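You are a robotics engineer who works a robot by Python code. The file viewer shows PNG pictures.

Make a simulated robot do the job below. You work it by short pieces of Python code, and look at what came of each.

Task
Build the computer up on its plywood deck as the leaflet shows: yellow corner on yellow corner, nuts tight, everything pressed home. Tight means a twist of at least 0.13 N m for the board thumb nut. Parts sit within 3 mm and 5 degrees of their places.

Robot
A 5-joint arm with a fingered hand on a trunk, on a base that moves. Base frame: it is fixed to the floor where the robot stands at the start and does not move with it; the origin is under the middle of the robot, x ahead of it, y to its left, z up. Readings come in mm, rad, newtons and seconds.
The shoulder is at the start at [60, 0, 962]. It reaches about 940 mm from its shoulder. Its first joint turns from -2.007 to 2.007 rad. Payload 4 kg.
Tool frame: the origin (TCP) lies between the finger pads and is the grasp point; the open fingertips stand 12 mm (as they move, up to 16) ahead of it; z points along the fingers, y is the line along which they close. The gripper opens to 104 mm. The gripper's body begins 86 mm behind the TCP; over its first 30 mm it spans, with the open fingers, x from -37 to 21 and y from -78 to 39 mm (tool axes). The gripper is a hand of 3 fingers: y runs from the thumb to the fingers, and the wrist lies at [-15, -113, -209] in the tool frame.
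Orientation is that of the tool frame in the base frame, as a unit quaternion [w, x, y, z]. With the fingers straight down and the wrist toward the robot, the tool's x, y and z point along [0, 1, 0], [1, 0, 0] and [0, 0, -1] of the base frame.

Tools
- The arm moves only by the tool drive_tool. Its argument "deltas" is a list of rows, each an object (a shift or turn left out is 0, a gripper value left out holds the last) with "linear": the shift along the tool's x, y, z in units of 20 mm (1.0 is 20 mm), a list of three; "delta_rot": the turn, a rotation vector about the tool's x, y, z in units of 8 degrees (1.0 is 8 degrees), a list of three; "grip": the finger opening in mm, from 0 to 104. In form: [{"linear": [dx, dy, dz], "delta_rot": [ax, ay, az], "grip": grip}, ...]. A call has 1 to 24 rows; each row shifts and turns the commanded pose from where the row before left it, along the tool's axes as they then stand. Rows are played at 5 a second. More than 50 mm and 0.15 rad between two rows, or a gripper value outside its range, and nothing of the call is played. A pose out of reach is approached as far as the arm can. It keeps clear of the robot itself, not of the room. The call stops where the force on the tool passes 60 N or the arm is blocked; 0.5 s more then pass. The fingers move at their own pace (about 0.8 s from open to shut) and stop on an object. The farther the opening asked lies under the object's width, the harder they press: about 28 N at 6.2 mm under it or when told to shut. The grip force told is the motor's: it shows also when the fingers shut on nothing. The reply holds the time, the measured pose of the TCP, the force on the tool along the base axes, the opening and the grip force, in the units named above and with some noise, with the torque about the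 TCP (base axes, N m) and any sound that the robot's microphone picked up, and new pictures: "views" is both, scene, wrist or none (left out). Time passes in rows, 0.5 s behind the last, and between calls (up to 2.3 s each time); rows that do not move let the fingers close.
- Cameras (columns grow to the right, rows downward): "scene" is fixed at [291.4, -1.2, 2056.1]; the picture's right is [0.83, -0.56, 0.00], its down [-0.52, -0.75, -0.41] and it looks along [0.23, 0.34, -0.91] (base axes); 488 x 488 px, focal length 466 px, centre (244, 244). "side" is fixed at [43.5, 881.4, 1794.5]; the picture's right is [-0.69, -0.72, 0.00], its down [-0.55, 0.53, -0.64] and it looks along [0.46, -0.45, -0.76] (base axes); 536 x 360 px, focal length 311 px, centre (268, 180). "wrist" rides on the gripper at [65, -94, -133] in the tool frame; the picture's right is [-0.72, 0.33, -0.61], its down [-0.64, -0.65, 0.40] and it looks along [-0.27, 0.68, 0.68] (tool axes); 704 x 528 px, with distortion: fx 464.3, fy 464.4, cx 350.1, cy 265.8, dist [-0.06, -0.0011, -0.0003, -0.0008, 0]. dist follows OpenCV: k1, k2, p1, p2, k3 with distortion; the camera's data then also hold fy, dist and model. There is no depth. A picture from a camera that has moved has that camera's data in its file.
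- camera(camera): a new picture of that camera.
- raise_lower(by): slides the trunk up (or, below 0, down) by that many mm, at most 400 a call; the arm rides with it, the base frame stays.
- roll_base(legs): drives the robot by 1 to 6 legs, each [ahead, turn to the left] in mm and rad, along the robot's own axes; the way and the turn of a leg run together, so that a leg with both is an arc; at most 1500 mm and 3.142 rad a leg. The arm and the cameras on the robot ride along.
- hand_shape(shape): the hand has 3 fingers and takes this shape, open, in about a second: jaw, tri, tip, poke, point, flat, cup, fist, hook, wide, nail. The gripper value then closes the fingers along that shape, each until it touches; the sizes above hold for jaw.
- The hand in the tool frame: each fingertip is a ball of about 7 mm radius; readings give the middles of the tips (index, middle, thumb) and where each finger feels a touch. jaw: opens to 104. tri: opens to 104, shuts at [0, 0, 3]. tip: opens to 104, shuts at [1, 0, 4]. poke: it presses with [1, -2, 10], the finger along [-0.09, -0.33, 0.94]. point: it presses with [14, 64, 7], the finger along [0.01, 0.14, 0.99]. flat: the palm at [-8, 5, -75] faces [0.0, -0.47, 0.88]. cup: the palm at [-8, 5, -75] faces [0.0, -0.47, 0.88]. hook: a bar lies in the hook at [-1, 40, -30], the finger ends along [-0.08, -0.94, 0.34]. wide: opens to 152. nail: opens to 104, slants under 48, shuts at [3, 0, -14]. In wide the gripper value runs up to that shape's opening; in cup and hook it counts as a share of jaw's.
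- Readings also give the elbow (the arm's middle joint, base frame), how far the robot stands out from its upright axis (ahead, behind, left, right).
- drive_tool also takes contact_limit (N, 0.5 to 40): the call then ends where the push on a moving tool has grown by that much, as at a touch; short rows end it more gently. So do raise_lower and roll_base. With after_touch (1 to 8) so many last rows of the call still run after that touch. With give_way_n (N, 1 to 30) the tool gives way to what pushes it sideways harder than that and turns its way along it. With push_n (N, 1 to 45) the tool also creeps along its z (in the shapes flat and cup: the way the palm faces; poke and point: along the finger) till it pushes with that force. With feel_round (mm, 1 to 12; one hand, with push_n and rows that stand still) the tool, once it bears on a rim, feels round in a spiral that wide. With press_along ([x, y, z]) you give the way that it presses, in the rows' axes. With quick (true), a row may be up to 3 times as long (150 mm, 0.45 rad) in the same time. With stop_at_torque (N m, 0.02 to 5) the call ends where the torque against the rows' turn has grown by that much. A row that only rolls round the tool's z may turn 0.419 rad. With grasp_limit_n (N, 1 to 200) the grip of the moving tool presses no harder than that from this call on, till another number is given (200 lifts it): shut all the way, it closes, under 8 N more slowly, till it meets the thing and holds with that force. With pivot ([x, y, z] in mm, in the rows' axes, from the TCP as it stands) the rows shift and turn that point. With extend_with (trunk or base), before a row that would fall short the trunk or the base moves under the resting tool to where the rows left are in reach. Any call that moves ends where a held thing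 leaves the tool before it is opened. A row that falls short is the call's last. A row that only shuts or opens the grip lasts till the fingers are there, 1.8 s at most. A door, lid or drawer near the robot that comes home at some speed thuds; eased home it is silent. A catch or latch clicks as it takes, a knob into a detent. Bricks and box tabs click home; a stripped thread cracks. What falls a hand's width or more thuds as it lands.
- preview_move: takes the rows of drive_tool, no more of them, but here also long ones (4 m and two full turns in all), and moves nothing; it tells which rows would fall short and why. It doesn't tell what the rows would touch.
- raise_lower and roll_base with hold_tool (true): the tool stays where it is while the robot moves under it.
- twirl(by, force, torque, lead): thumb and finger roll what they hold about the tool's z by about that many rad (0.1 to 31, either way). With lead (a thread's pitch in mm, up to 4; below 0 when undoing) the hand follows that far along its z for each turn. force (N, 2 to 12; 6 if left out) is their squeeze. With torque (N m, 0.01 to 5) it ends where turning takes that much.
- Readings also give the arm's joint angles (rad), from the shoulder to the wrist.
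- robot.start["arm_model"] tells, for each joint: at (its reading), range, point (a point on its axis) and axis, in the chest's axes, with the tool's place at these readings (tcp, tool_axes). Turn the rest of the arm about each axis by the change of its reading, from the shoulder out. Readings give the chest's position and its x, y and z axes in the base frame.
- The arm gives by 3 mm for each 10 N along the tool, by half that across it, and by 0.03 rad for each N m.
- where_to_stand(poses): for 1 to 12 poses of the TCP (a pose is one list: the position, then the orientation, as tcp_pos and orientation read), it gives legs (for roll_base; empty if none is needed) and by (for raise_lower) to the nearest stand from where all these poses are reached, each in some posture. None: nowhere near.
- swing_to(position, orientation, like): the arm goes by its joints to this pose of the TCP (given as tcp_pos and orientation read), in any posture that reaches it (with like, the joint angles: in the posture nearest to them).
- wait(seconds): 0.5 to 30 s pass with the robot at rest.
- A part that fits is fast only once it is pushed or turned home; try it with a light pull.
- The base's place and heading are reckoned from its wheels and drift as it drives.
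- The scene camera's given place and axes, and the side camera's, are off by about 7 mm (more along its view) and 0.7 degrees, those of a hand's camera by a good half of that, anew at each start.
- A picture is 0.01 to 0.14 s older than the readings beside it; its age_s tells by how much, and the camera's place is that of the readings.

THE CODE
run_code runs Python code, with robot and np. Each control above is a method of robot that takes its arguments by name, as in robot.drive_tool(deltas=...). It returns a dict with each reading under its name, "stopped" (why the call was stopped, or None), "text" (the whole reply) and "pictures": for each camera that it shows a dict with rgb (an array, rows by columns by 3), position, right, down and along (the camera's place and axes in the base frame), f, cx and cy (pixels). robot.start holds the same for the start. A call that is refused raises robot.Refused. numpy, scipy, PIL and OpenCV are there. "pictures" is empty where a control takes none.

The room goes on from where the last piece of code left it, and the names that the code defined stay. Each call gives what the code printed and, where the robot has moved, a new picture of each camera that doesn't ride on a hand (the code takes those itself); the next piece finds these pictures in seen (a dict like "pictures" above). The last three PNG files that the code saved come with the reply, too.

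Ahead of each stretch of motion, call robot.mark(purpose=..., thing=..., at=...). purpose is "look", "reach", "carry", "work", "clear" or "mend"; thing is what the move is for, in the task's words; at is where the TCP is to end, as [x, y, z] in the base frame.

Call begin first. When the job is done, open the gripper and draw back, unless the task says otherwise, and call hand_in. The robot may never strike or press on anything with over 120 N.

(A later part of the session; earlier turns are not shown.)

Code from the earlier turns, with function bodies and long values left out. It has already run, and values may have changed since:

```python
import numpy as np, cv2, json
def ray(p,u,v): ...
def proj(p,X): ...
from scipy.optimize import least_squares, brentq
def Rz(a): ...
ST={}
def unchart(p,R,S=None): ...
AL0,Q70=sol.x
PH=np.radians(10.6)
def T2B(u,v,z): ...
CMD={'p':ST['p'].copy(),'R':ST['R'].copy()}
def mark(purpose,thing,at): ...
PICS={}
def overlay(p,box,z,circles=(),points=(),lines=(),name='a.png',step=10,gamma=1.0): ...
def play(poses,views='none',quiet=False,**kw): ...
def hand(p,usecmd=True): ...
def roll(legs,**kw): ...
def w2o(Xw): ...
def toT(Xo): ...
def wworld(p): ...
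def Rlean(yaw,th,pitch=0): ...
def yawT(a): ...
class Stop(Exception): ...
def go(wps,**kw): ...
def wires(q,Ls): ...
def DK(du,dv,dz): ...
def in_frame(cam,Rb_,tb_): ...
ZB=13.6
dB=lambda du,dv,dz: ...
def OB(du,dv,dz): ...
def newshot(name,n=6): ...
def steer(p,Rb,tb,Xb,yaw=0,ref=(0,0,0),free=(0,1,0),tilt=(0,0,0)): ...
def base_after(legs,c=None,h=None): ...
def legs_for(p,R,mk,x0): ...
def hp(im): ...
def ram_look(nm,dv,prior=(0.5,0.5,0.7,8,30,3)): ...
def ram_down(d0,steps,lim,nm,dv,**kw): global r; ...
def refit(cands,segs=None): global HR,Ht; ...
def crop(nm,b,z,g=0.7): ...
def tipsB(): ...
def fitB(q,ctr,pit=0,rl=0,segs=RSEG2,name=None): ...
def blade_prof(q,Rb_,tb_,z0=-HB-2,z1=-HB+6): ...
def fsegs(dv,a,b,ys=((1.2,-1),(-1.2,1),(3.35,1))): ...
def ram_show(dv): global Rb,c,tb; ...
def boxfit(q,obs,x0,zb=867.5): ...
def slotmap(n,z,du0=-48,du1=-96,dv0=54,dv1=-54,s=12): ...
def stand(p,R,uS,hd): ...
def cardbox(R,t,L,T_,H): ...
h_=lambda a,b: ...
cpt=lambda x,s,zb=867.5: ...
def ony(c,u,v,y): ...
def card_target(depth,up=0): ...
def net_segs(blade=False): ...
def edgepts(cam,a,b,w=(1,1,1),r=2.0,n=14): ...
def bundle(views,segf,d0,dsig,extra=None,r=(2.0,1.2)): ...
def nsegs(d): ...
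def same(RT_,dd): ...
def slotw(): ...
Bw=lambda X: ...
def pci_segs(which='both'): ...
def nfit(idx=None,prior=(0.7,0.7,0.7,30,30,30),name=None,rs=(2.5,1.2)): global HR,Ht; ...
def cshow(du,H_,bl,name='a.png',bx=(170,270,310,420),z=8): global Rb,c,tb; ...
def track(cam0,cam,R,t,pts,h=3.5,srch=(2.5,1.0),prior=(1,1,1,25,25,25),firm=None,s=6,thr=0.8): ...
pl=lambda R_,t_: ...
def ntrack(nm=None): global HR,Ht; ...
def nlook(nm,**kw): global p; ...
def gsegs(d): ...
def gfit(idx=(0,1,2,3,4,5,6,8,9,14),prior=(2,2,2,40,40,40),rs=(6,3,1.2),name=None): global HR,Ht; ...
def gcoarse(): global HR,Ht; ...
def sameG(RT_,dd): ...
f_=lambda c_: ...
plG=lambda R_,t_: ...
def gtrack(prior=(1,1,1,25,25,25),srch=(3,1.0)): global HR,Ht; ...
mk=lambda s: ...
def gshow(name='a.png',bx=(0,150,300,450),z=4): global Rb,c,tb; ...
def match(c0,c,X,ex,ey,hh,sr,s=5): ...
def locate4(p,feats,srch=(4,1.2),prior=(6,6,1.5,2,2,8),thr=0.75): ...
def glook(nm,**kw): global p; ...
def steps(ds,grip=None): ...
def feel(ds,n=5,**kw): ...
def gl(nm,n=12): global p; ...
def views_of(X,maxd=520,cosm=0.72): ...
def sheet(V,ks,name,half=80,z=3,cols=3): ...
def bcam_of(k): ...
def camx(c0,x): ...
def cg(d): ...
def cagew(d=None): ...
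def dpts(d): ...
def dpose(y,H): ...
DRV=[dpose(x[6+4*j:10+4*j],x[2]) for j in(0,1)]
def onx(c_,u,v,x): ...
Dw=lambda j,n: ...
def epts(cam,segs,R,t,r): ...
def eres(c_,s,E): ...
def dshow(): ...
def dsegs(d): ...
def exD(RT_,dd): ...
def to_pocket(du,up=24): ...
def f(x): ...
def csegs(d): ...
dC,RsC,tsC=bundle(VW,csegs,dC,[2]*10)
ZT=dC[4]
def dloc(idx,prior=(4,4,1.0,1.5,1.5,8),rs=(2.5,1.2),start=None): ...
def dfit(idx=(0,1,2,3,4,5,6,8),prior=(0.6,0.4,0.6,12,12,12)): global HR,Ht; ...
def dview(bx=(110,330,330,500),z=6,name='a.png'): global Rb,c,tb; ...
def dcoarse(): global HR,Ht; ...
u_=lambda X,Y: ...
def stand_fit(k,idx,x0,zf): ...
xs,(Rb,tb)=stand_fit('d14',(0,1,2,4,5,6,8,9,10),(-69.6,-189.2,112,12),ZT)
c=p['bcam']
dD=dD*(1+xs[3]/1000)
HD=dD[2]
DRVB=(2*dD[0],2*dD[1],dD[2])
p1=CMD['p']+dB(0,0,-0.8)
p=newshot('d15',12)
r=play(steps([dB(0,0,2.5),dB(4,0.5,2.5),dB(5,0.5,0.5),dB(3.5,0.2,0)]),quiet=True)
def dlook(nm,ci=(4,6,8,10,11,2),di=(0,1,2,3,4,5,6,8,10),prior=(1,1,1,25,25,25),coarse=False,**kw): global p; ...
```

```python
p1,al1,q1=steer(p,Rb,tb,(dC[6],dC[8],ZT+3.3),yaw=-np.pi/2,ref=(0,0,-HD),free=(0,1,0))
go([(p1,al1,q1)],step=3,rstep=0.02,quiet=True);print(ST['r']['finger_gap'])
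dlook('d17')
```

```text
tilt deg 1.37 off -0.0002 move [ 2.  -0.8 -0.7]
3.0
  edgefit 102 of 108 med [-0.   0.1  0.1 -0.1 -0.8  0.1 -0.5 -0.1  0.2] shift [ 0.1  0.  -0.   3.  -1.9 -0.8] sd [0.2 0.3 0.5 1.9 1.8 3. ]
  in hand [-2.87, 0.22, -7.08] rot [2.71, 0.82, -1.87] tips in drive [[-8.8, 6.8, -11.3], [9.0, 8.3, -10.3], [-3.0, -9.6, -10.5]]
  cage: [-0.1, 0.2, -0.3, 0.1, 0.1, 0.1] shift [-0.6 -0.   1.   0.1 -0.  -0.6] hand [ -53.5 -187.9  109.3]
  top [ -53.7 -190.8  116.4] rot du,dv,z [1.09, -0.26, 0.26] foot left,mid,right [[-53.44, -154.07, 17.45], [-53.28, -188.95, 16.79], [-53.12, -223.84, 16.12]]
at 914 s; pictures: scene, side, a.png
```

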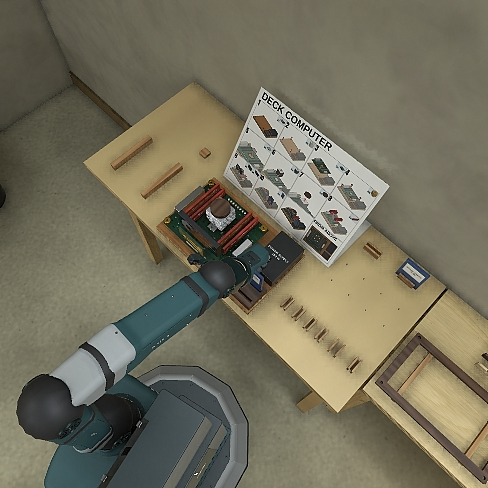

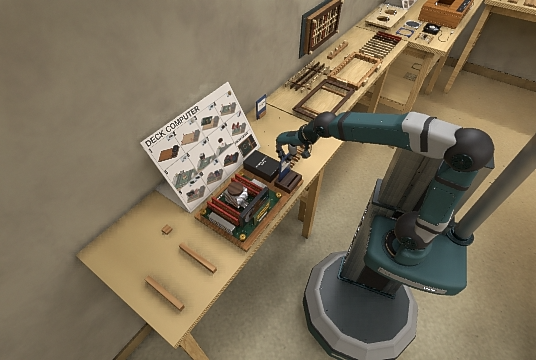

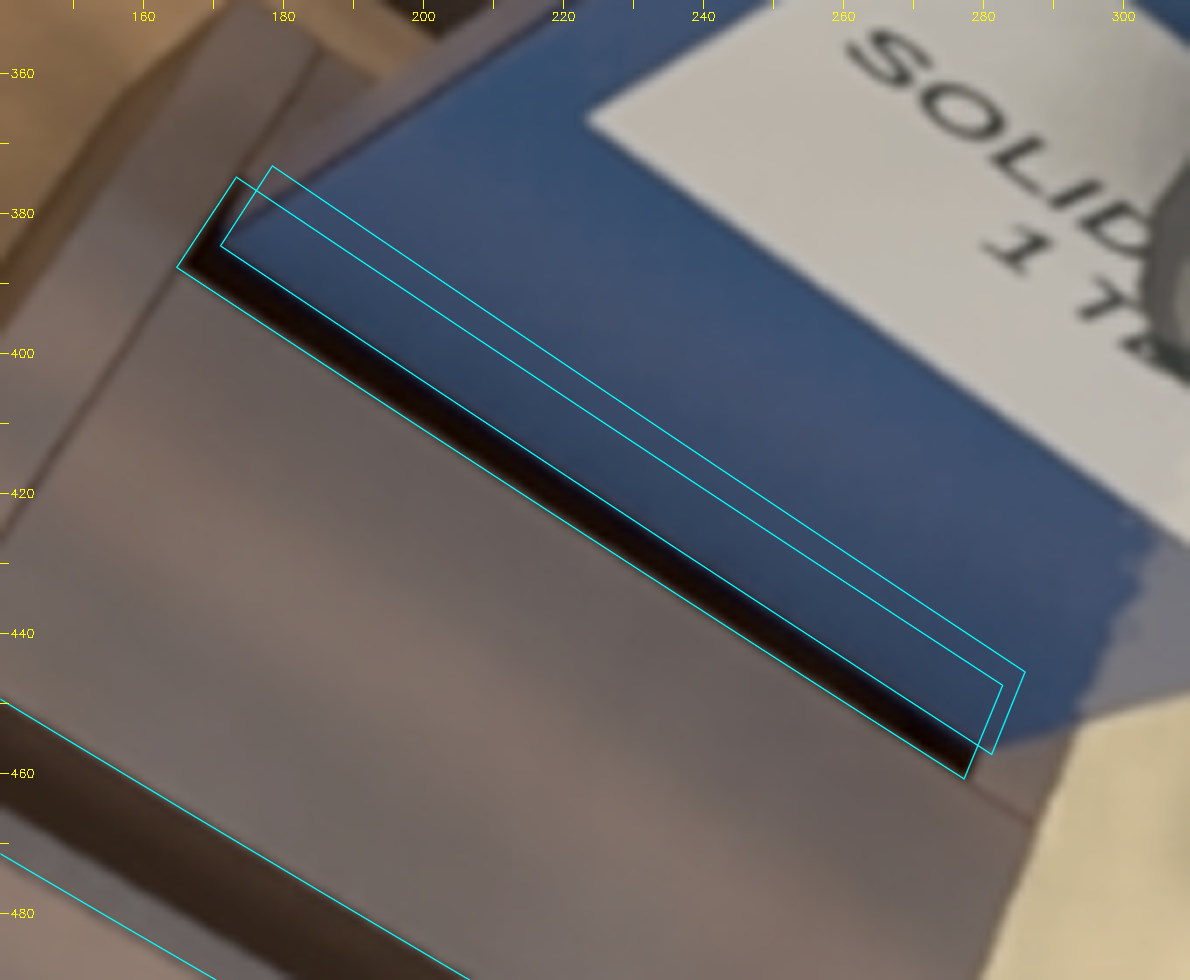

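```python
r=play(steps([dB(-0.45,0.3,-1.3),dB(-0.2,0.15,-1.0)]),quiet=True);print(r['finger_gap'],r['force'])
dlook('d18',di=(0,1,2,3,4,5,6,8,10))
```

```text
3.0 [0.1, -0.1, -0.2]
  edgefit 106 of 108 med [-0.   0.1  0.1 -0.1 -0.   0.  -0.6 -0.1  0.2] shift [-0.   0.1  0.1  1.4  0.3  0.2] sd [0.2 0.3 0.5 1.9 1.6 3.1]
  in hand [-2.9, 0.29, -7.0] rot [2.79, 0.85, -1.86] tips in drive [[-8.8, 6.8, -11.2], [8.9, 8.2, -10.2], [-3.1, -9.7, -10.4]]
  cage: [-0.1, 0.1, -0.4, 0.1, -0.0, 0.2] shift [ 0.8 -0.4  1.6  0.  -0.  -1.4] hand [ -53.4 -187.9  106.8]
  top [ -53.5 -190.8  113.8] rot du,dv,z [1.02, -0.12, 0.2] foot left,mid,right [[-53.45, -154.2, 14.8], [-53.32, -189.08, 14.18], [-53.2, -223.97, 13.56]]
at 915 s; pictures: scene, side, a.png
```

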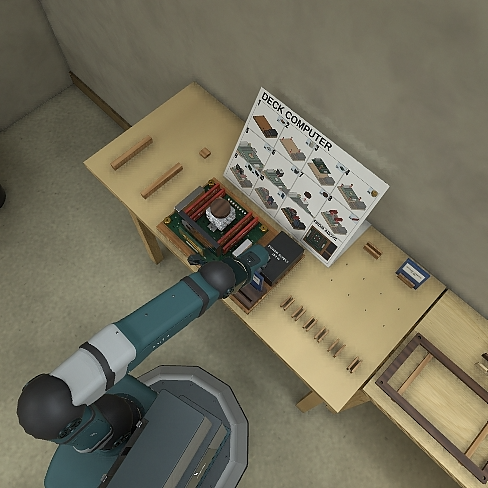

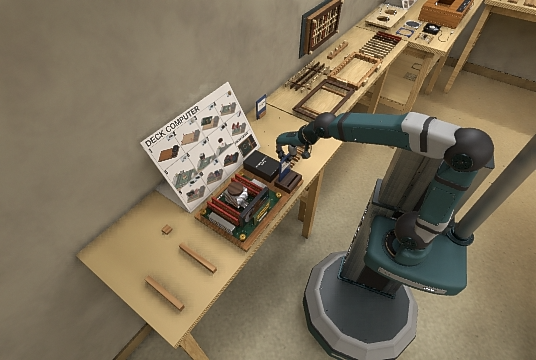

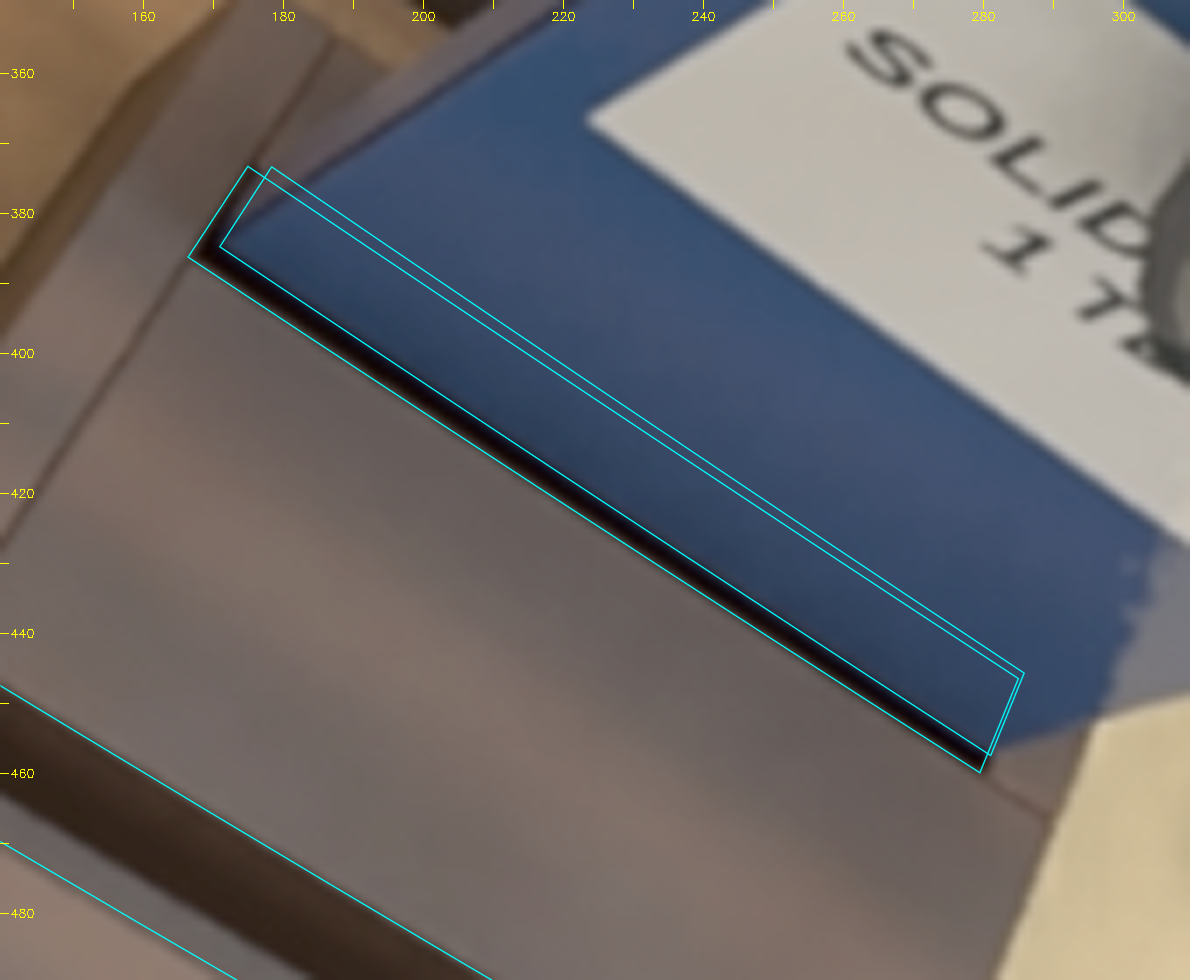

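```python
r=play(steps([dB(-0.65,0.55,-0.1)]),quiet=True);print(r['finger_gap'],r['force'])
dlook('d19')
```

```text
3.0 [0.6, -1.1, -0.5]
  edgefit 104 of 108 med [-0.   0.1  0.1 -0.1 -0.   0.  -0.5 -0.1  0.2] shift [-0.   0.   0.  -0.1  0.5 -0. ] sd [0.2 0.3 0.5 1.9 1.6 3.1]
  in hand [-2.91, 0.31, -6.97] rot [2.79, 0.87, -1.86] tips in drive [[-8.8, 6.7, -11.2], [8.9, 8.2, -10.1], [-3.1, -9.7, -10.4]]
  cage: [-0.0, 0.1, -0.5, 0.0, -0.0, 0.3] shift [-0.  -0.1  1.7 -0.2 -0.  -1.7] hand [ -53.9 -187.3  107.5]
  top [ -54.  -190.2  114.4] rot du,dv,z [1.07, -0.14, 0.17] foot left,mid,right [[-53.89, -153.5, 15.49], [-53.78, -188.39, 14.84], [-53.67, -223.27, 14.19]]
at 915 s; pictures: scene, side, a.png
```

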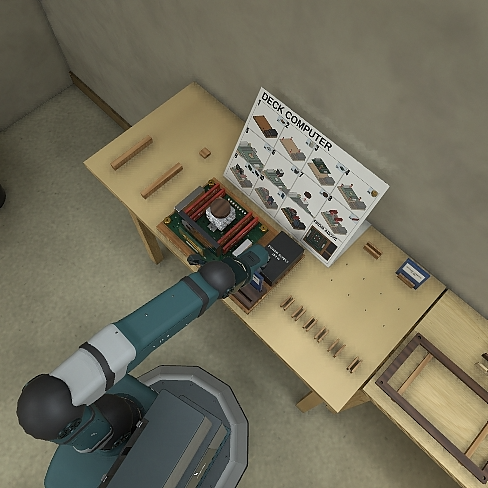

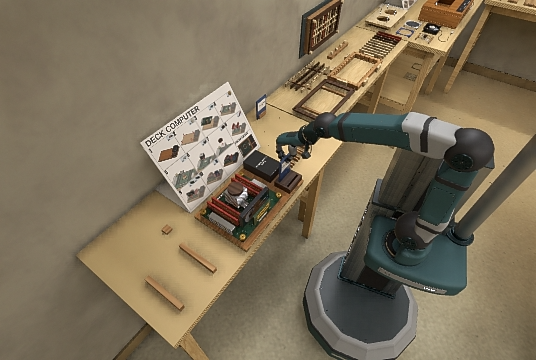

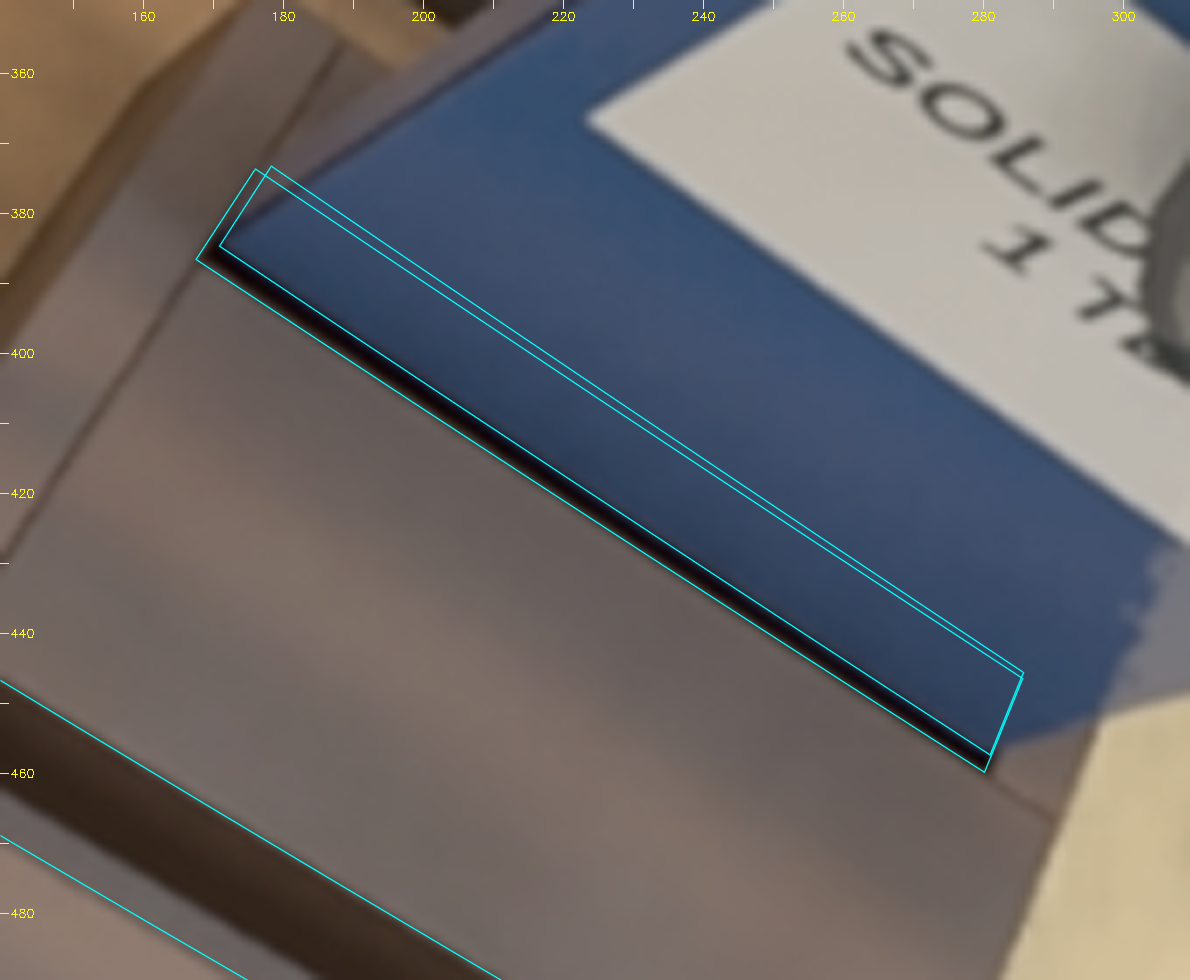

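```python
r=feel([dB(-0.35,0,-0.8),dB(-0.15,0,-1.2),dB(0,0,-1.2),dB(0,0,-1.2)],n=2);print(r['fingertips'])
dlook('d20',di=(0,1,2,3,4,5,10))
```

```text
F [0.07, -0.92, 2.55] mean [] gap 2.4
[[5.8, 5.1, 2.9], [-11.6, 7.0, 3.4], [0.1, -6.2, 1.8]]
  edgefit 84 of 84 med [ 0.   0.1  0.   0.1 -0.   0.1  0. ] shift [ -0.2   0.8  -0.2   4.   11.1 -12.3] sd [0.2 0.4 0.6 2.9 1.5 3.9]
  in hand [-3.15, 1.06, -7.19] rot [3.01, 1.5, -2.58] tips in drive [[-8.5, 5.0, -10.1], [9.0, 6.1, -10.0], [-3.3, -6.6, -9.4]]
  cage: [-0.1, 0.2, -0.3, 0.1, 0.1, 0.3] shift [-0.3  0.7  1.3  0.2  0.   3.7] hand [ -54.4 -186.5  103.5]
  top [ -53.8 -189.7  110.7] rot du,dv,z [1.8, -0.02, 1.11] foot left,mid,right [[-54.47, -151.72, 12.24], [-53.8, -186.58, 11.14], [-53.12, -221.44, 10.05]]
at 917 s; pictures: scene, side, a.png
```

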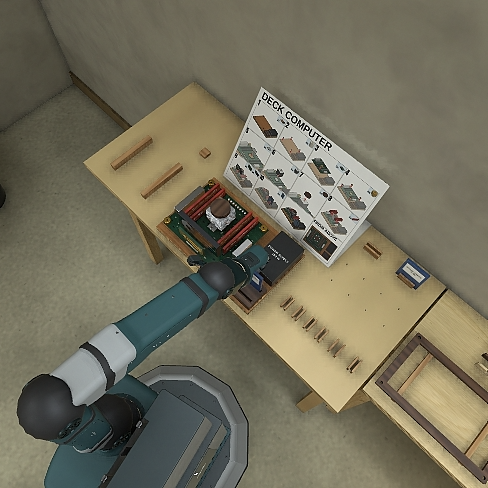

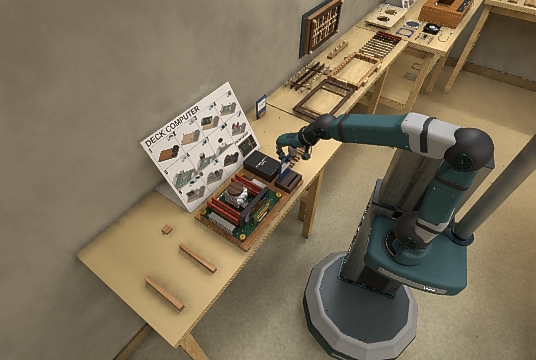

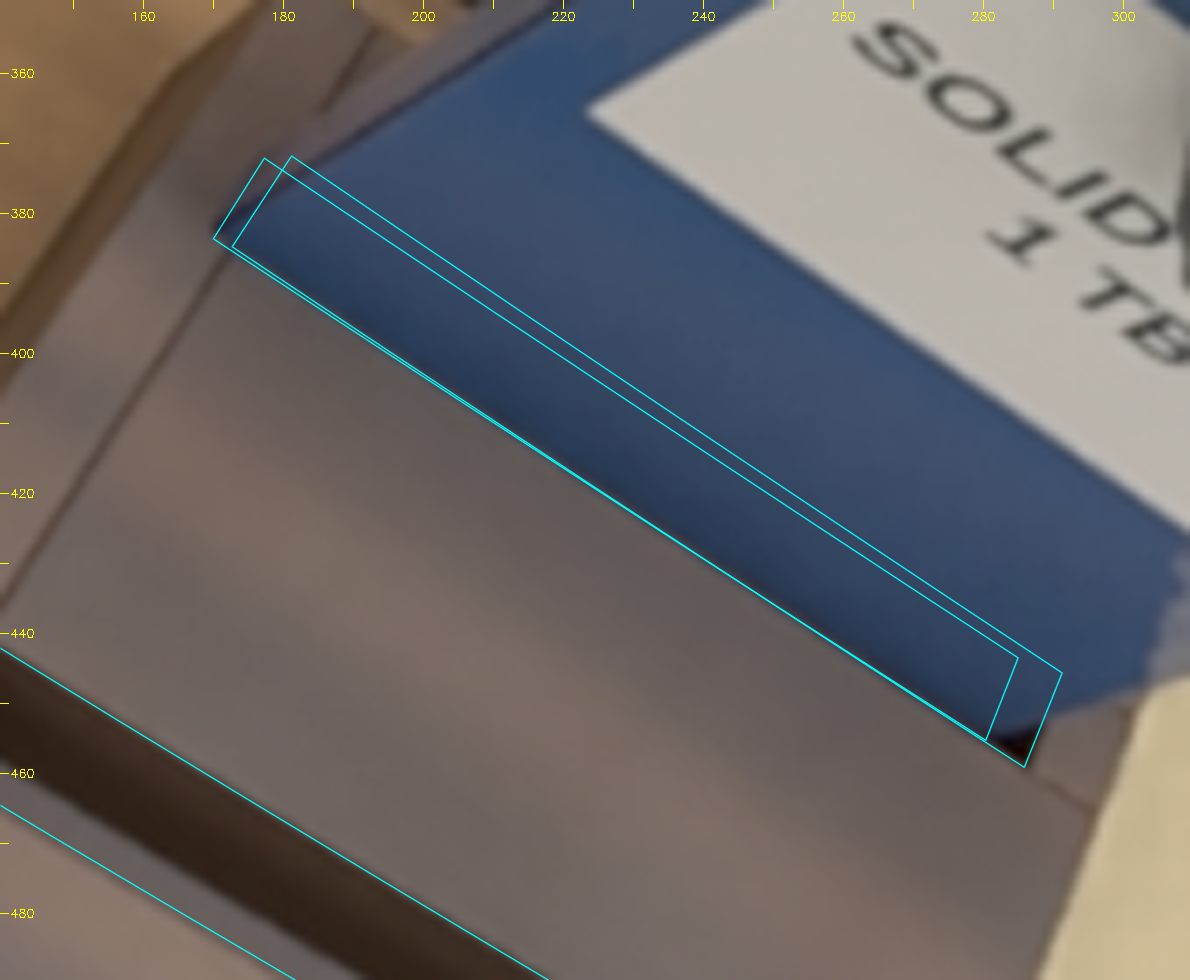

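```python
r=feel([dB(0,-0.3,1.4),dB(0,-1.2,0.2),dB(0,-1.2,0)],n=1);print(r['fingertips'])
dlook('d21',di=(0,1,2,3,4,5,10))
```

```text
F [0.36, 0.67, -0.8] single [] gap 2.4
[[5.8, 5.1, 2.9], [-11.6, 7.0, 3.4], [0.1, -6.2, 1.8]]
  edgefit 84 of 84 med [-0.   0.1 -0.   0.  -0.1  0.1  0.1] shift [ 0.  -0.1  0.3 -1.  22.2  0.3] sd [0.2 0.4 0.6 3.  1.6 3.9]
  in hand [-3.15, 0.94, -6.89] rot [2.92, 2.77, -2.6] tips in drive [[-8.3, 5.1, -10.0], [9.2, 6.2, -9.5], [-3.1, -6.5, -9.2]]
  cage: [-0.1, 0.2, -0.3, 0.1, 0.1, 0.2] shift [ 0.1  0.2  1.1  0.3  0.  -0.2] hand [ -54.2 -188.6  103.2]
  top [ -53.7 -191.8  110.2] rot du,dv,z [2.89, -0.07, 1.07] foot left,mid,right [[-54.26, -151.88, 12.44], [-53.61, -186.72, 10.68], [-52.96, -221.56, 8.92]]
at 918 s; pictures: scene, side, a.png
```

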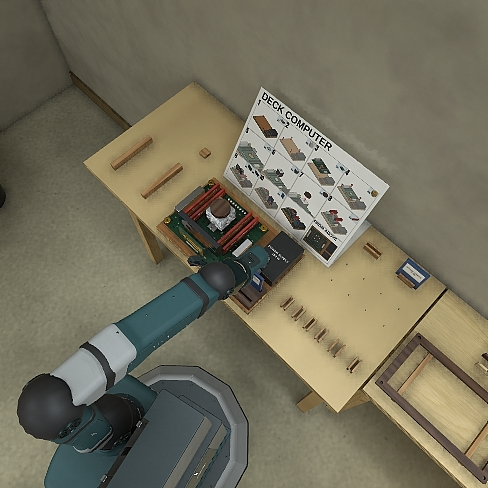

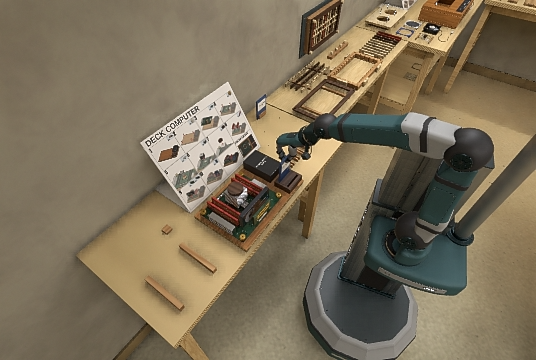

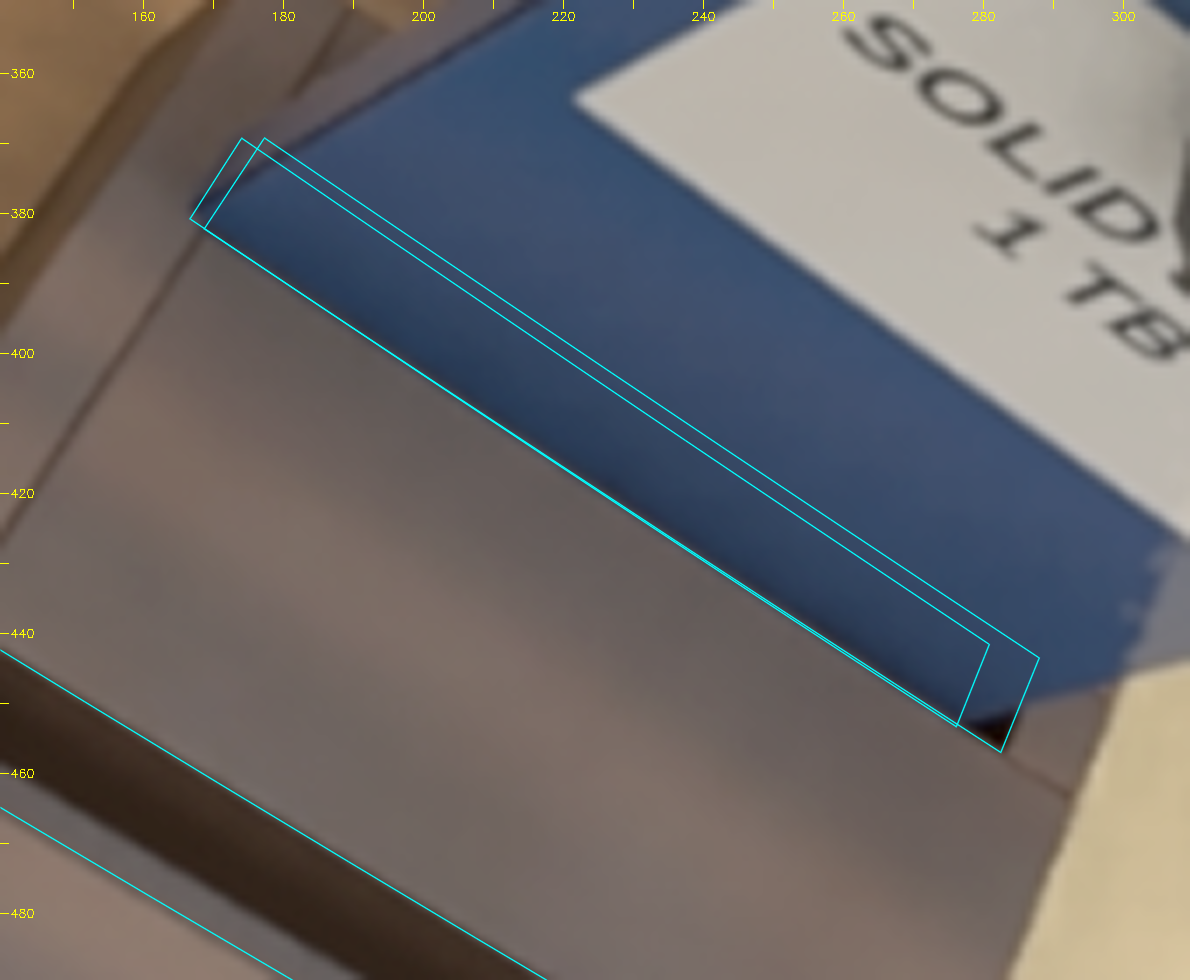

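```python
r=feel([dB(0,-0.2,1.1),dB(0,-0.3,0.9)],n=1);print(r['fingertips'])
dlook('d22',di=(0,1,2,3,4,5,10))
```

```text
F [1.2, -0.01, 0.0] single [] gap 2.5
[[5.8, 5.1, 2.9], [-11.6, 7.0, 3.4], [0.1, -6.2, 1.8]]
  edgefit 83 of 84 med [ 0.   0.1 -0.  -0.  -0.   0.   0.1] shift [  0.2   0.    0.3   3.2 -13.9   2.3] sd [0.2 0.4 0.6 3.  1.6 3.9]
  in hand [-2.92, 0.97, -6.62] rot [3.12, 1.98, -2.44] tips in drive [[-8.2, 5.0, -9.6], [9.3, 6.2, -9.4], [-3.0, -6.6, -8.9]]
  cage: [0.0, 0.0, -0.6, 0.0, -0.0, 0.4] shift [-0.1 -0.3  1.2 -0.3 -0.  -3.9] hand [ -55.  -189.4  105.8]
  top [ -54.5 -192.3  112.4] rot du,dv,z [2.0, 0.13, 0.64] foot left,mid,right [[-55.08, -153.99, 14.09], [-54.69, -188.85, 12.87], [-54.3, -223.72, 11.65]]
at 918 s; pictures: scene, side, a.png
```

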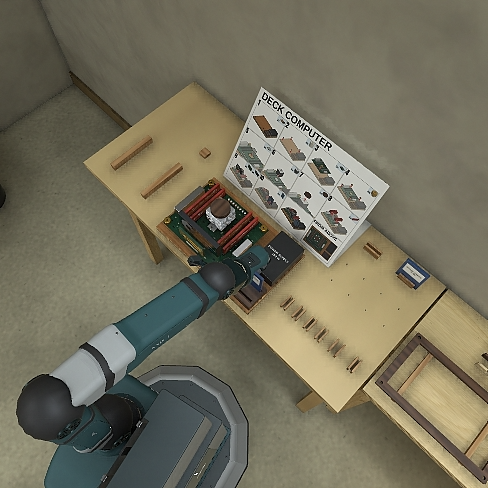

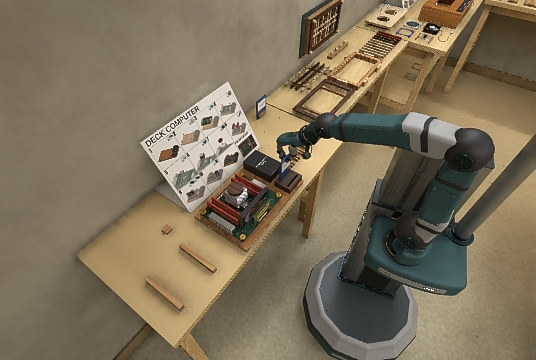

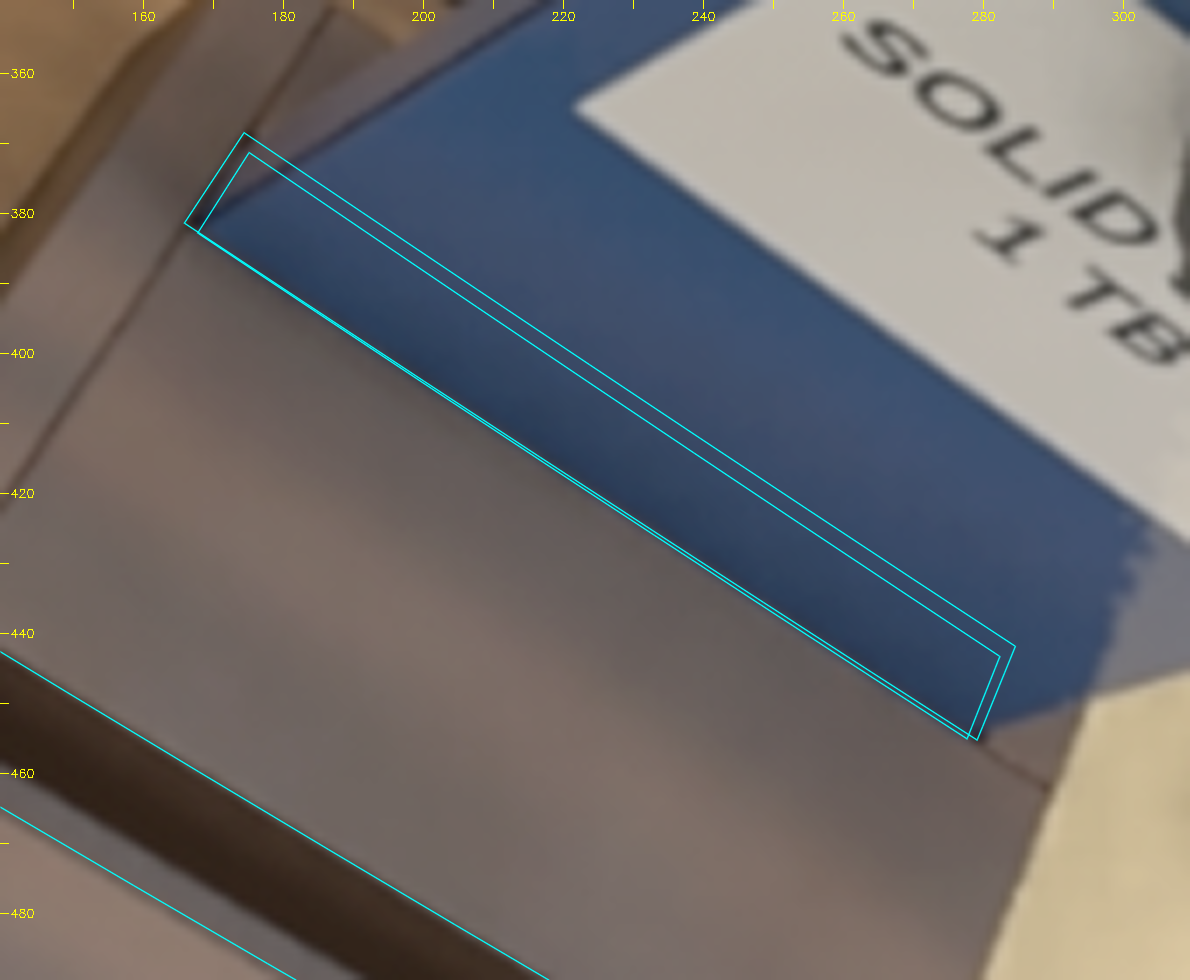

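```python
r=feel([dB(0.35,-0.25,-1),dB(0.2,-0.15,-1.3),dB(0,0,-1.5),dB(0,0,-1.5)],n=2);print(r['fingertips'])
dlook('d23',di=(0,1,2,3,4,5,10))
```

```text
F [0.09, -0.06, -0.08] mean [] gap 1.4
[[5.8, 5.1, 2.9], [-11.6, 7.0, 3.4], [0.1, -6.2, 1.8]]
  edgefit 82 of 84 med [-0.   0.1 -0.   0.  -0.   0.   0. ] shift [  0.   -0.3   0.7 -11.2  -4.6  24.8] sd [0.2 0.4 0.6 3.1 1.7 4.2]
  in hand [-2.9, 0.64, -5.94] rot [2.46, 1.74, -1.03] tips in drive [[-8.3, 5.0, -8.9], [9.1, 6.6, -8.8], [-2.9, -6.4, -8.1]]
  cage: [-0.1, 0.1, -0.4, 0.0, -0.0, 0.2] shift [-0.2  0.2  1.3  0.  -0.   1.8] hand [ -54.7 -189.1  100.7]
  top [ -54.4 -192.   106.7] rot du,dv,z [1.81, -0.54, -0.66] foot left,mid,right [[-53.05, -153.98, 8.21], [-53.45, -188.85, 7.1], [-53.84, -223.72, 5.99]]
at 920 s; pictures: scene, side, a.png
```

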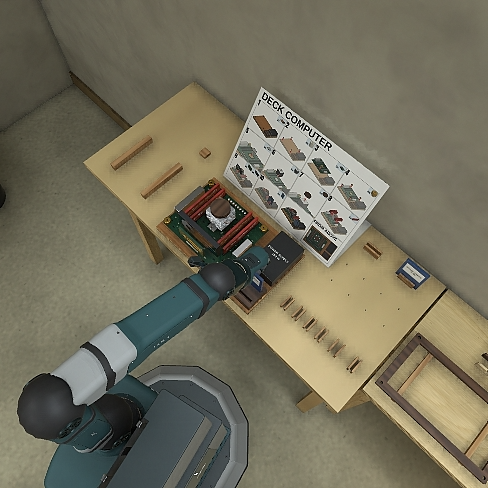

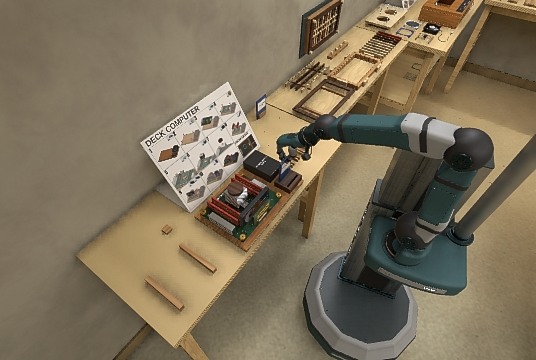

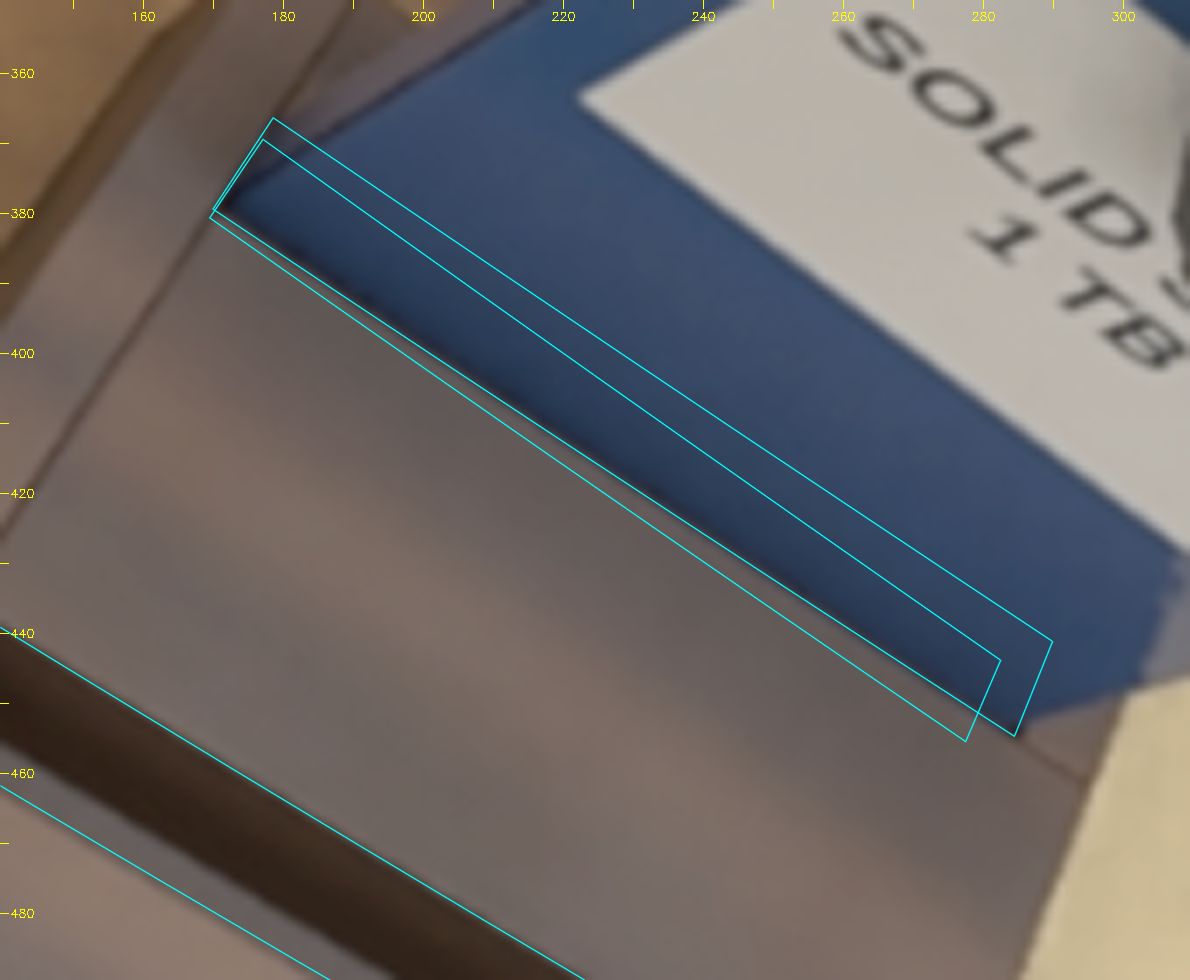

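```python
c5=bcam_of('d5');o,d_=ray(c5,151,483.5);X=o+d_*((dC[5]+dC[7]-o[0])/d_[0]);print('floor',X)
ds=[dB(0.1,0.8,-3),dB(0.1,0.8,-4),dB(0.1,0.7,-4),dB(0,0.5,-3)]+[dB(0,0,-2)]*6
r=play(steps(ds),contact_limit=4);print(r['fingertips'])
dlook('d24',di=(0,1,2,3,5,10),bx=(140,290,360,490),z=5.5)
```

```text
floor [ -87.9 -183.6   -7.6]
time_s=921.6 | stopped=stopped in row 8: the force on the tool changed by as much as was asked; the commanded pose now lies on the row's line, as far along as the tool got | force=[-0.5, 0.5, 1.2] | moment=[0.0, -0.01, 0.01] | finger_gap=2.0 | grip_force=8.2 | tcpT [592.8 162.3 978.6]
   > touch: [[5.2, 3.2, 2.9], [-13.2, 3.5, 6.3], [0.4, -3.9, 2.2]]
   > heard: snap
   > stopped in row 8: the force on the tool changed by as much as was asked; the commanded pose now lies on the row's line, as far along as the tool got
   off cmd [1.5 0.1 0. ] [0.0, -0.011, 0.003]
[[4.9, 4.7, 3.0], [-11.6, 7.0, 3.4], [0.1, -6.2, 1.8]]
  edgefit 72 of 72 med [-0.   0.1 -0.   0.1  0.   0. ] shift [  0.2   0.5  -0.   11.4 -33.2   3. ] sd [0.2 0.4 0.6 3.3 2.2 4.2]
  in hand [-2.67, 1.15, -5.98] rot [3.13, -0.15, -0.8] tips in drive [[-7.5, 4.1, -8.8], [9.0, 6.2, -9.1], [-2.9, -6.9, -8.2]]
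  cage: [-0.1, 0.1, -0.4, 0.1, -0.0, 0.2] shift [-0.  -0.4  1.2 -0.  -0.   0.5] hand [ -53.8 -186.9   84.1]
  top [ -53.  -189.6   90.1] rot du,dv,z [0.18, 0.16, -0.81] foot left,mid,right [[-52.77, -154.43, -9.43], [-53.27, -189.32, -9.54], [-53.76, -224.2, -9.64]]
at 922 s; pictures: scene, side, a.png
```

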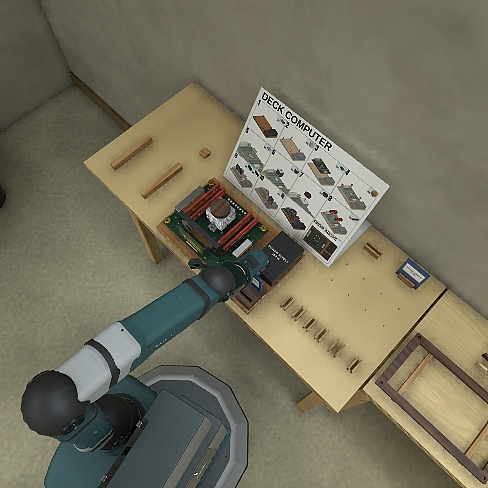

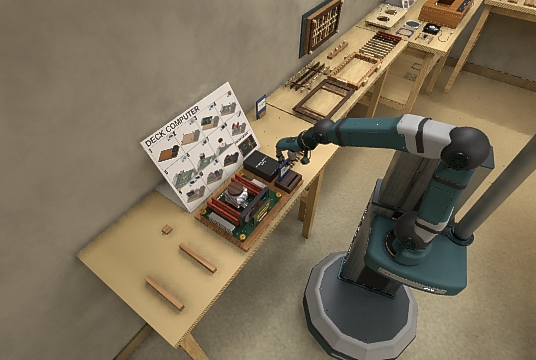

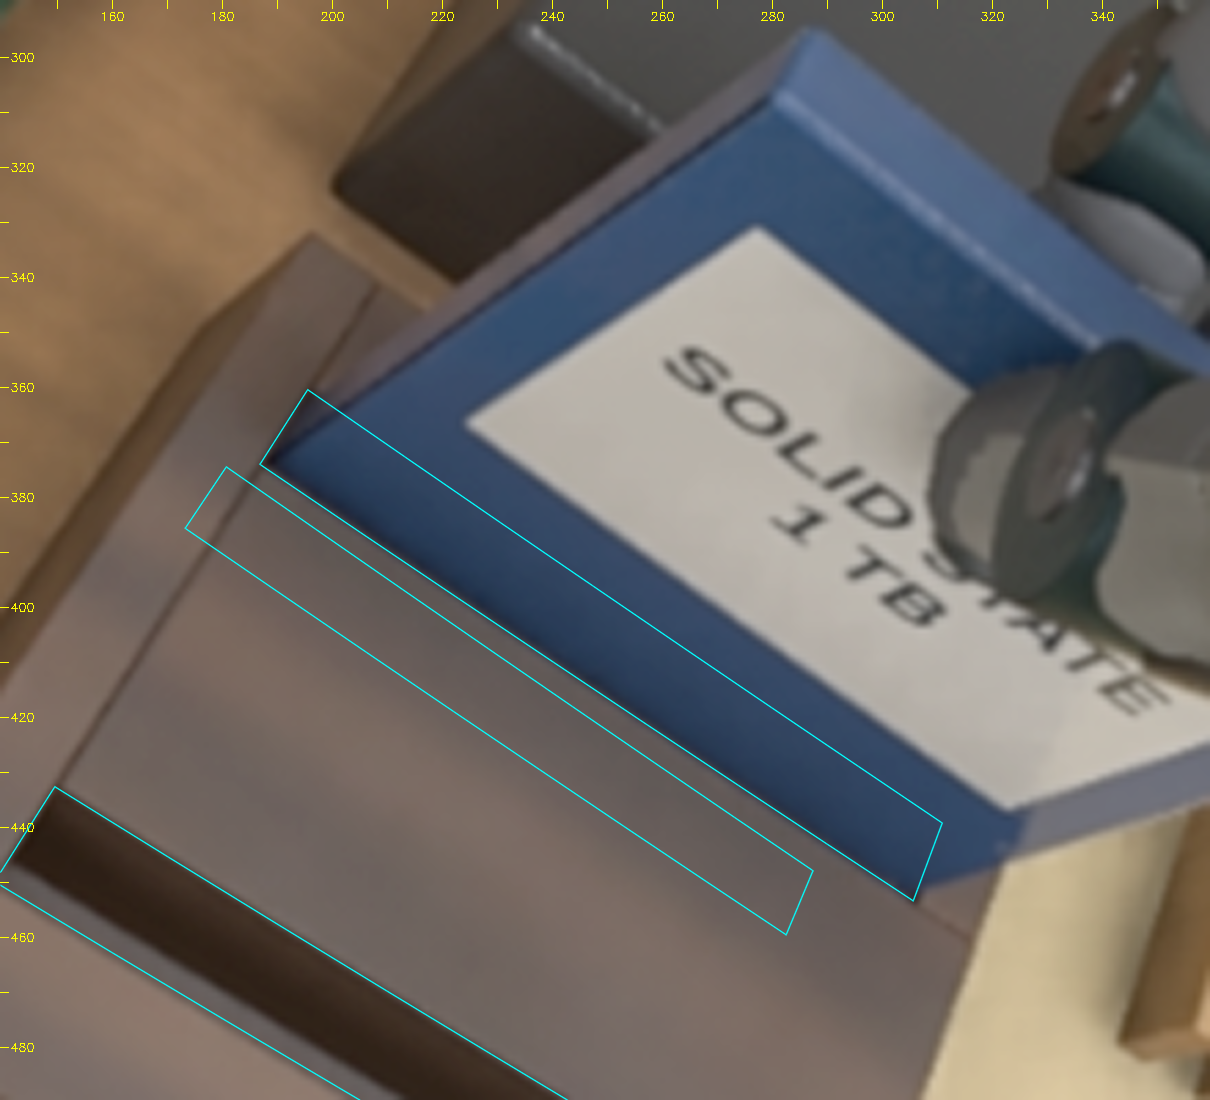

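```python
mark('clear','drive',CMD['p']+[0,0,42])
al,q7,_,_=unchart(CMD['p'],CMD['R']);p1=CMD['p']+[0,0,0.5]
play([(p1,CMD['R'],22)],quiet=True)
go([(p1+[0,0,20],al,q7),(p1+[0,0,42],AL0,0.0)],step=25,grip=22)
p=newshot('d25',10);dloc((4,6,8,10,11,2))
overlay(p,(60,250,400,528),4,step=10,gamma=0.7,name='a.png',lines=wires(p['bcam'],cardbox(Rz(-np.pi/2),np.array([dC[6],dC[8],90.3]),*DRVB)[1:2]+cagew()[1:3]))
DRV[1]=(Rz(PH-np.pi/2),T2B(912.8,-85.2,860+HD))
pD=w2o(DRV[1][1]+[0,0,-7]);RD=Rlean(yawT(0),0)
mark('reach','drive',pD)
legs=legs_for(pD,RD,lambda s:[(s,0.0)],-300)
c_,h_2,S_=base_after(legs);print('shoulder',toT(S_))
r=roll(legs)
if r['stopped']: raise Stop(r['stopped'])
p=newshot('d26',10);q=wworld(p)
overlay(p,(0,0,704,528),2,step=20,gamma=0.9,name='b.png',lines=wires(q,cardbox(*DRV[1],*DRVB)),points=[proj(q,T2B(790,91,861))])
```

```text
time_s=923.7 | stopped=None | force=[-0.3, 0.2, -0.1] | moment=[-0.02, 0.03, 0.0] | finger_gap=20.8 | grip_force=0.0 | tcpT [ 589.9  162.  1019.3]
   off cmd [-1.3 -0.8 -1.8] [-0.001, -0.007, 0.0]
  cage: [-0.1, 0.1, -0.4, 0.0, 0.0, 0.2] shift [-0.1  0.4  0.8 -0.1 -0.  -0.4] hand [ -55.2 -186.8  125.6]
legs [[-301.983, 0.0]] base [ 207.3 -158.7  963. ] 103.4 joints [ 1.8  0.7  1.1  0.7  0.  -0. ]
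shoulder [ 193.4 -100.3  963. ]
time_s=925.9 | stopped=None | force=[0.0, 0.2, 0.4] | moment=[0.01, 0.01, 0.03] | finger_gap=20.8 | grip_force=0.0 | tcpT [ 631.6 -139.8 1020.2]
   base [ 169.5 -160.4   97.6] shoulder [ 161.6 -100.9  961. ] odo [196.9, -123.9, 1.886] stands [286.0, 286.0, 326.0, 514.0] off cmd [-0.5 -1.9  1.1] [0.002, -0.007, 0.003]
at 926 s; pictures: scene, side, a.png, b.png
```

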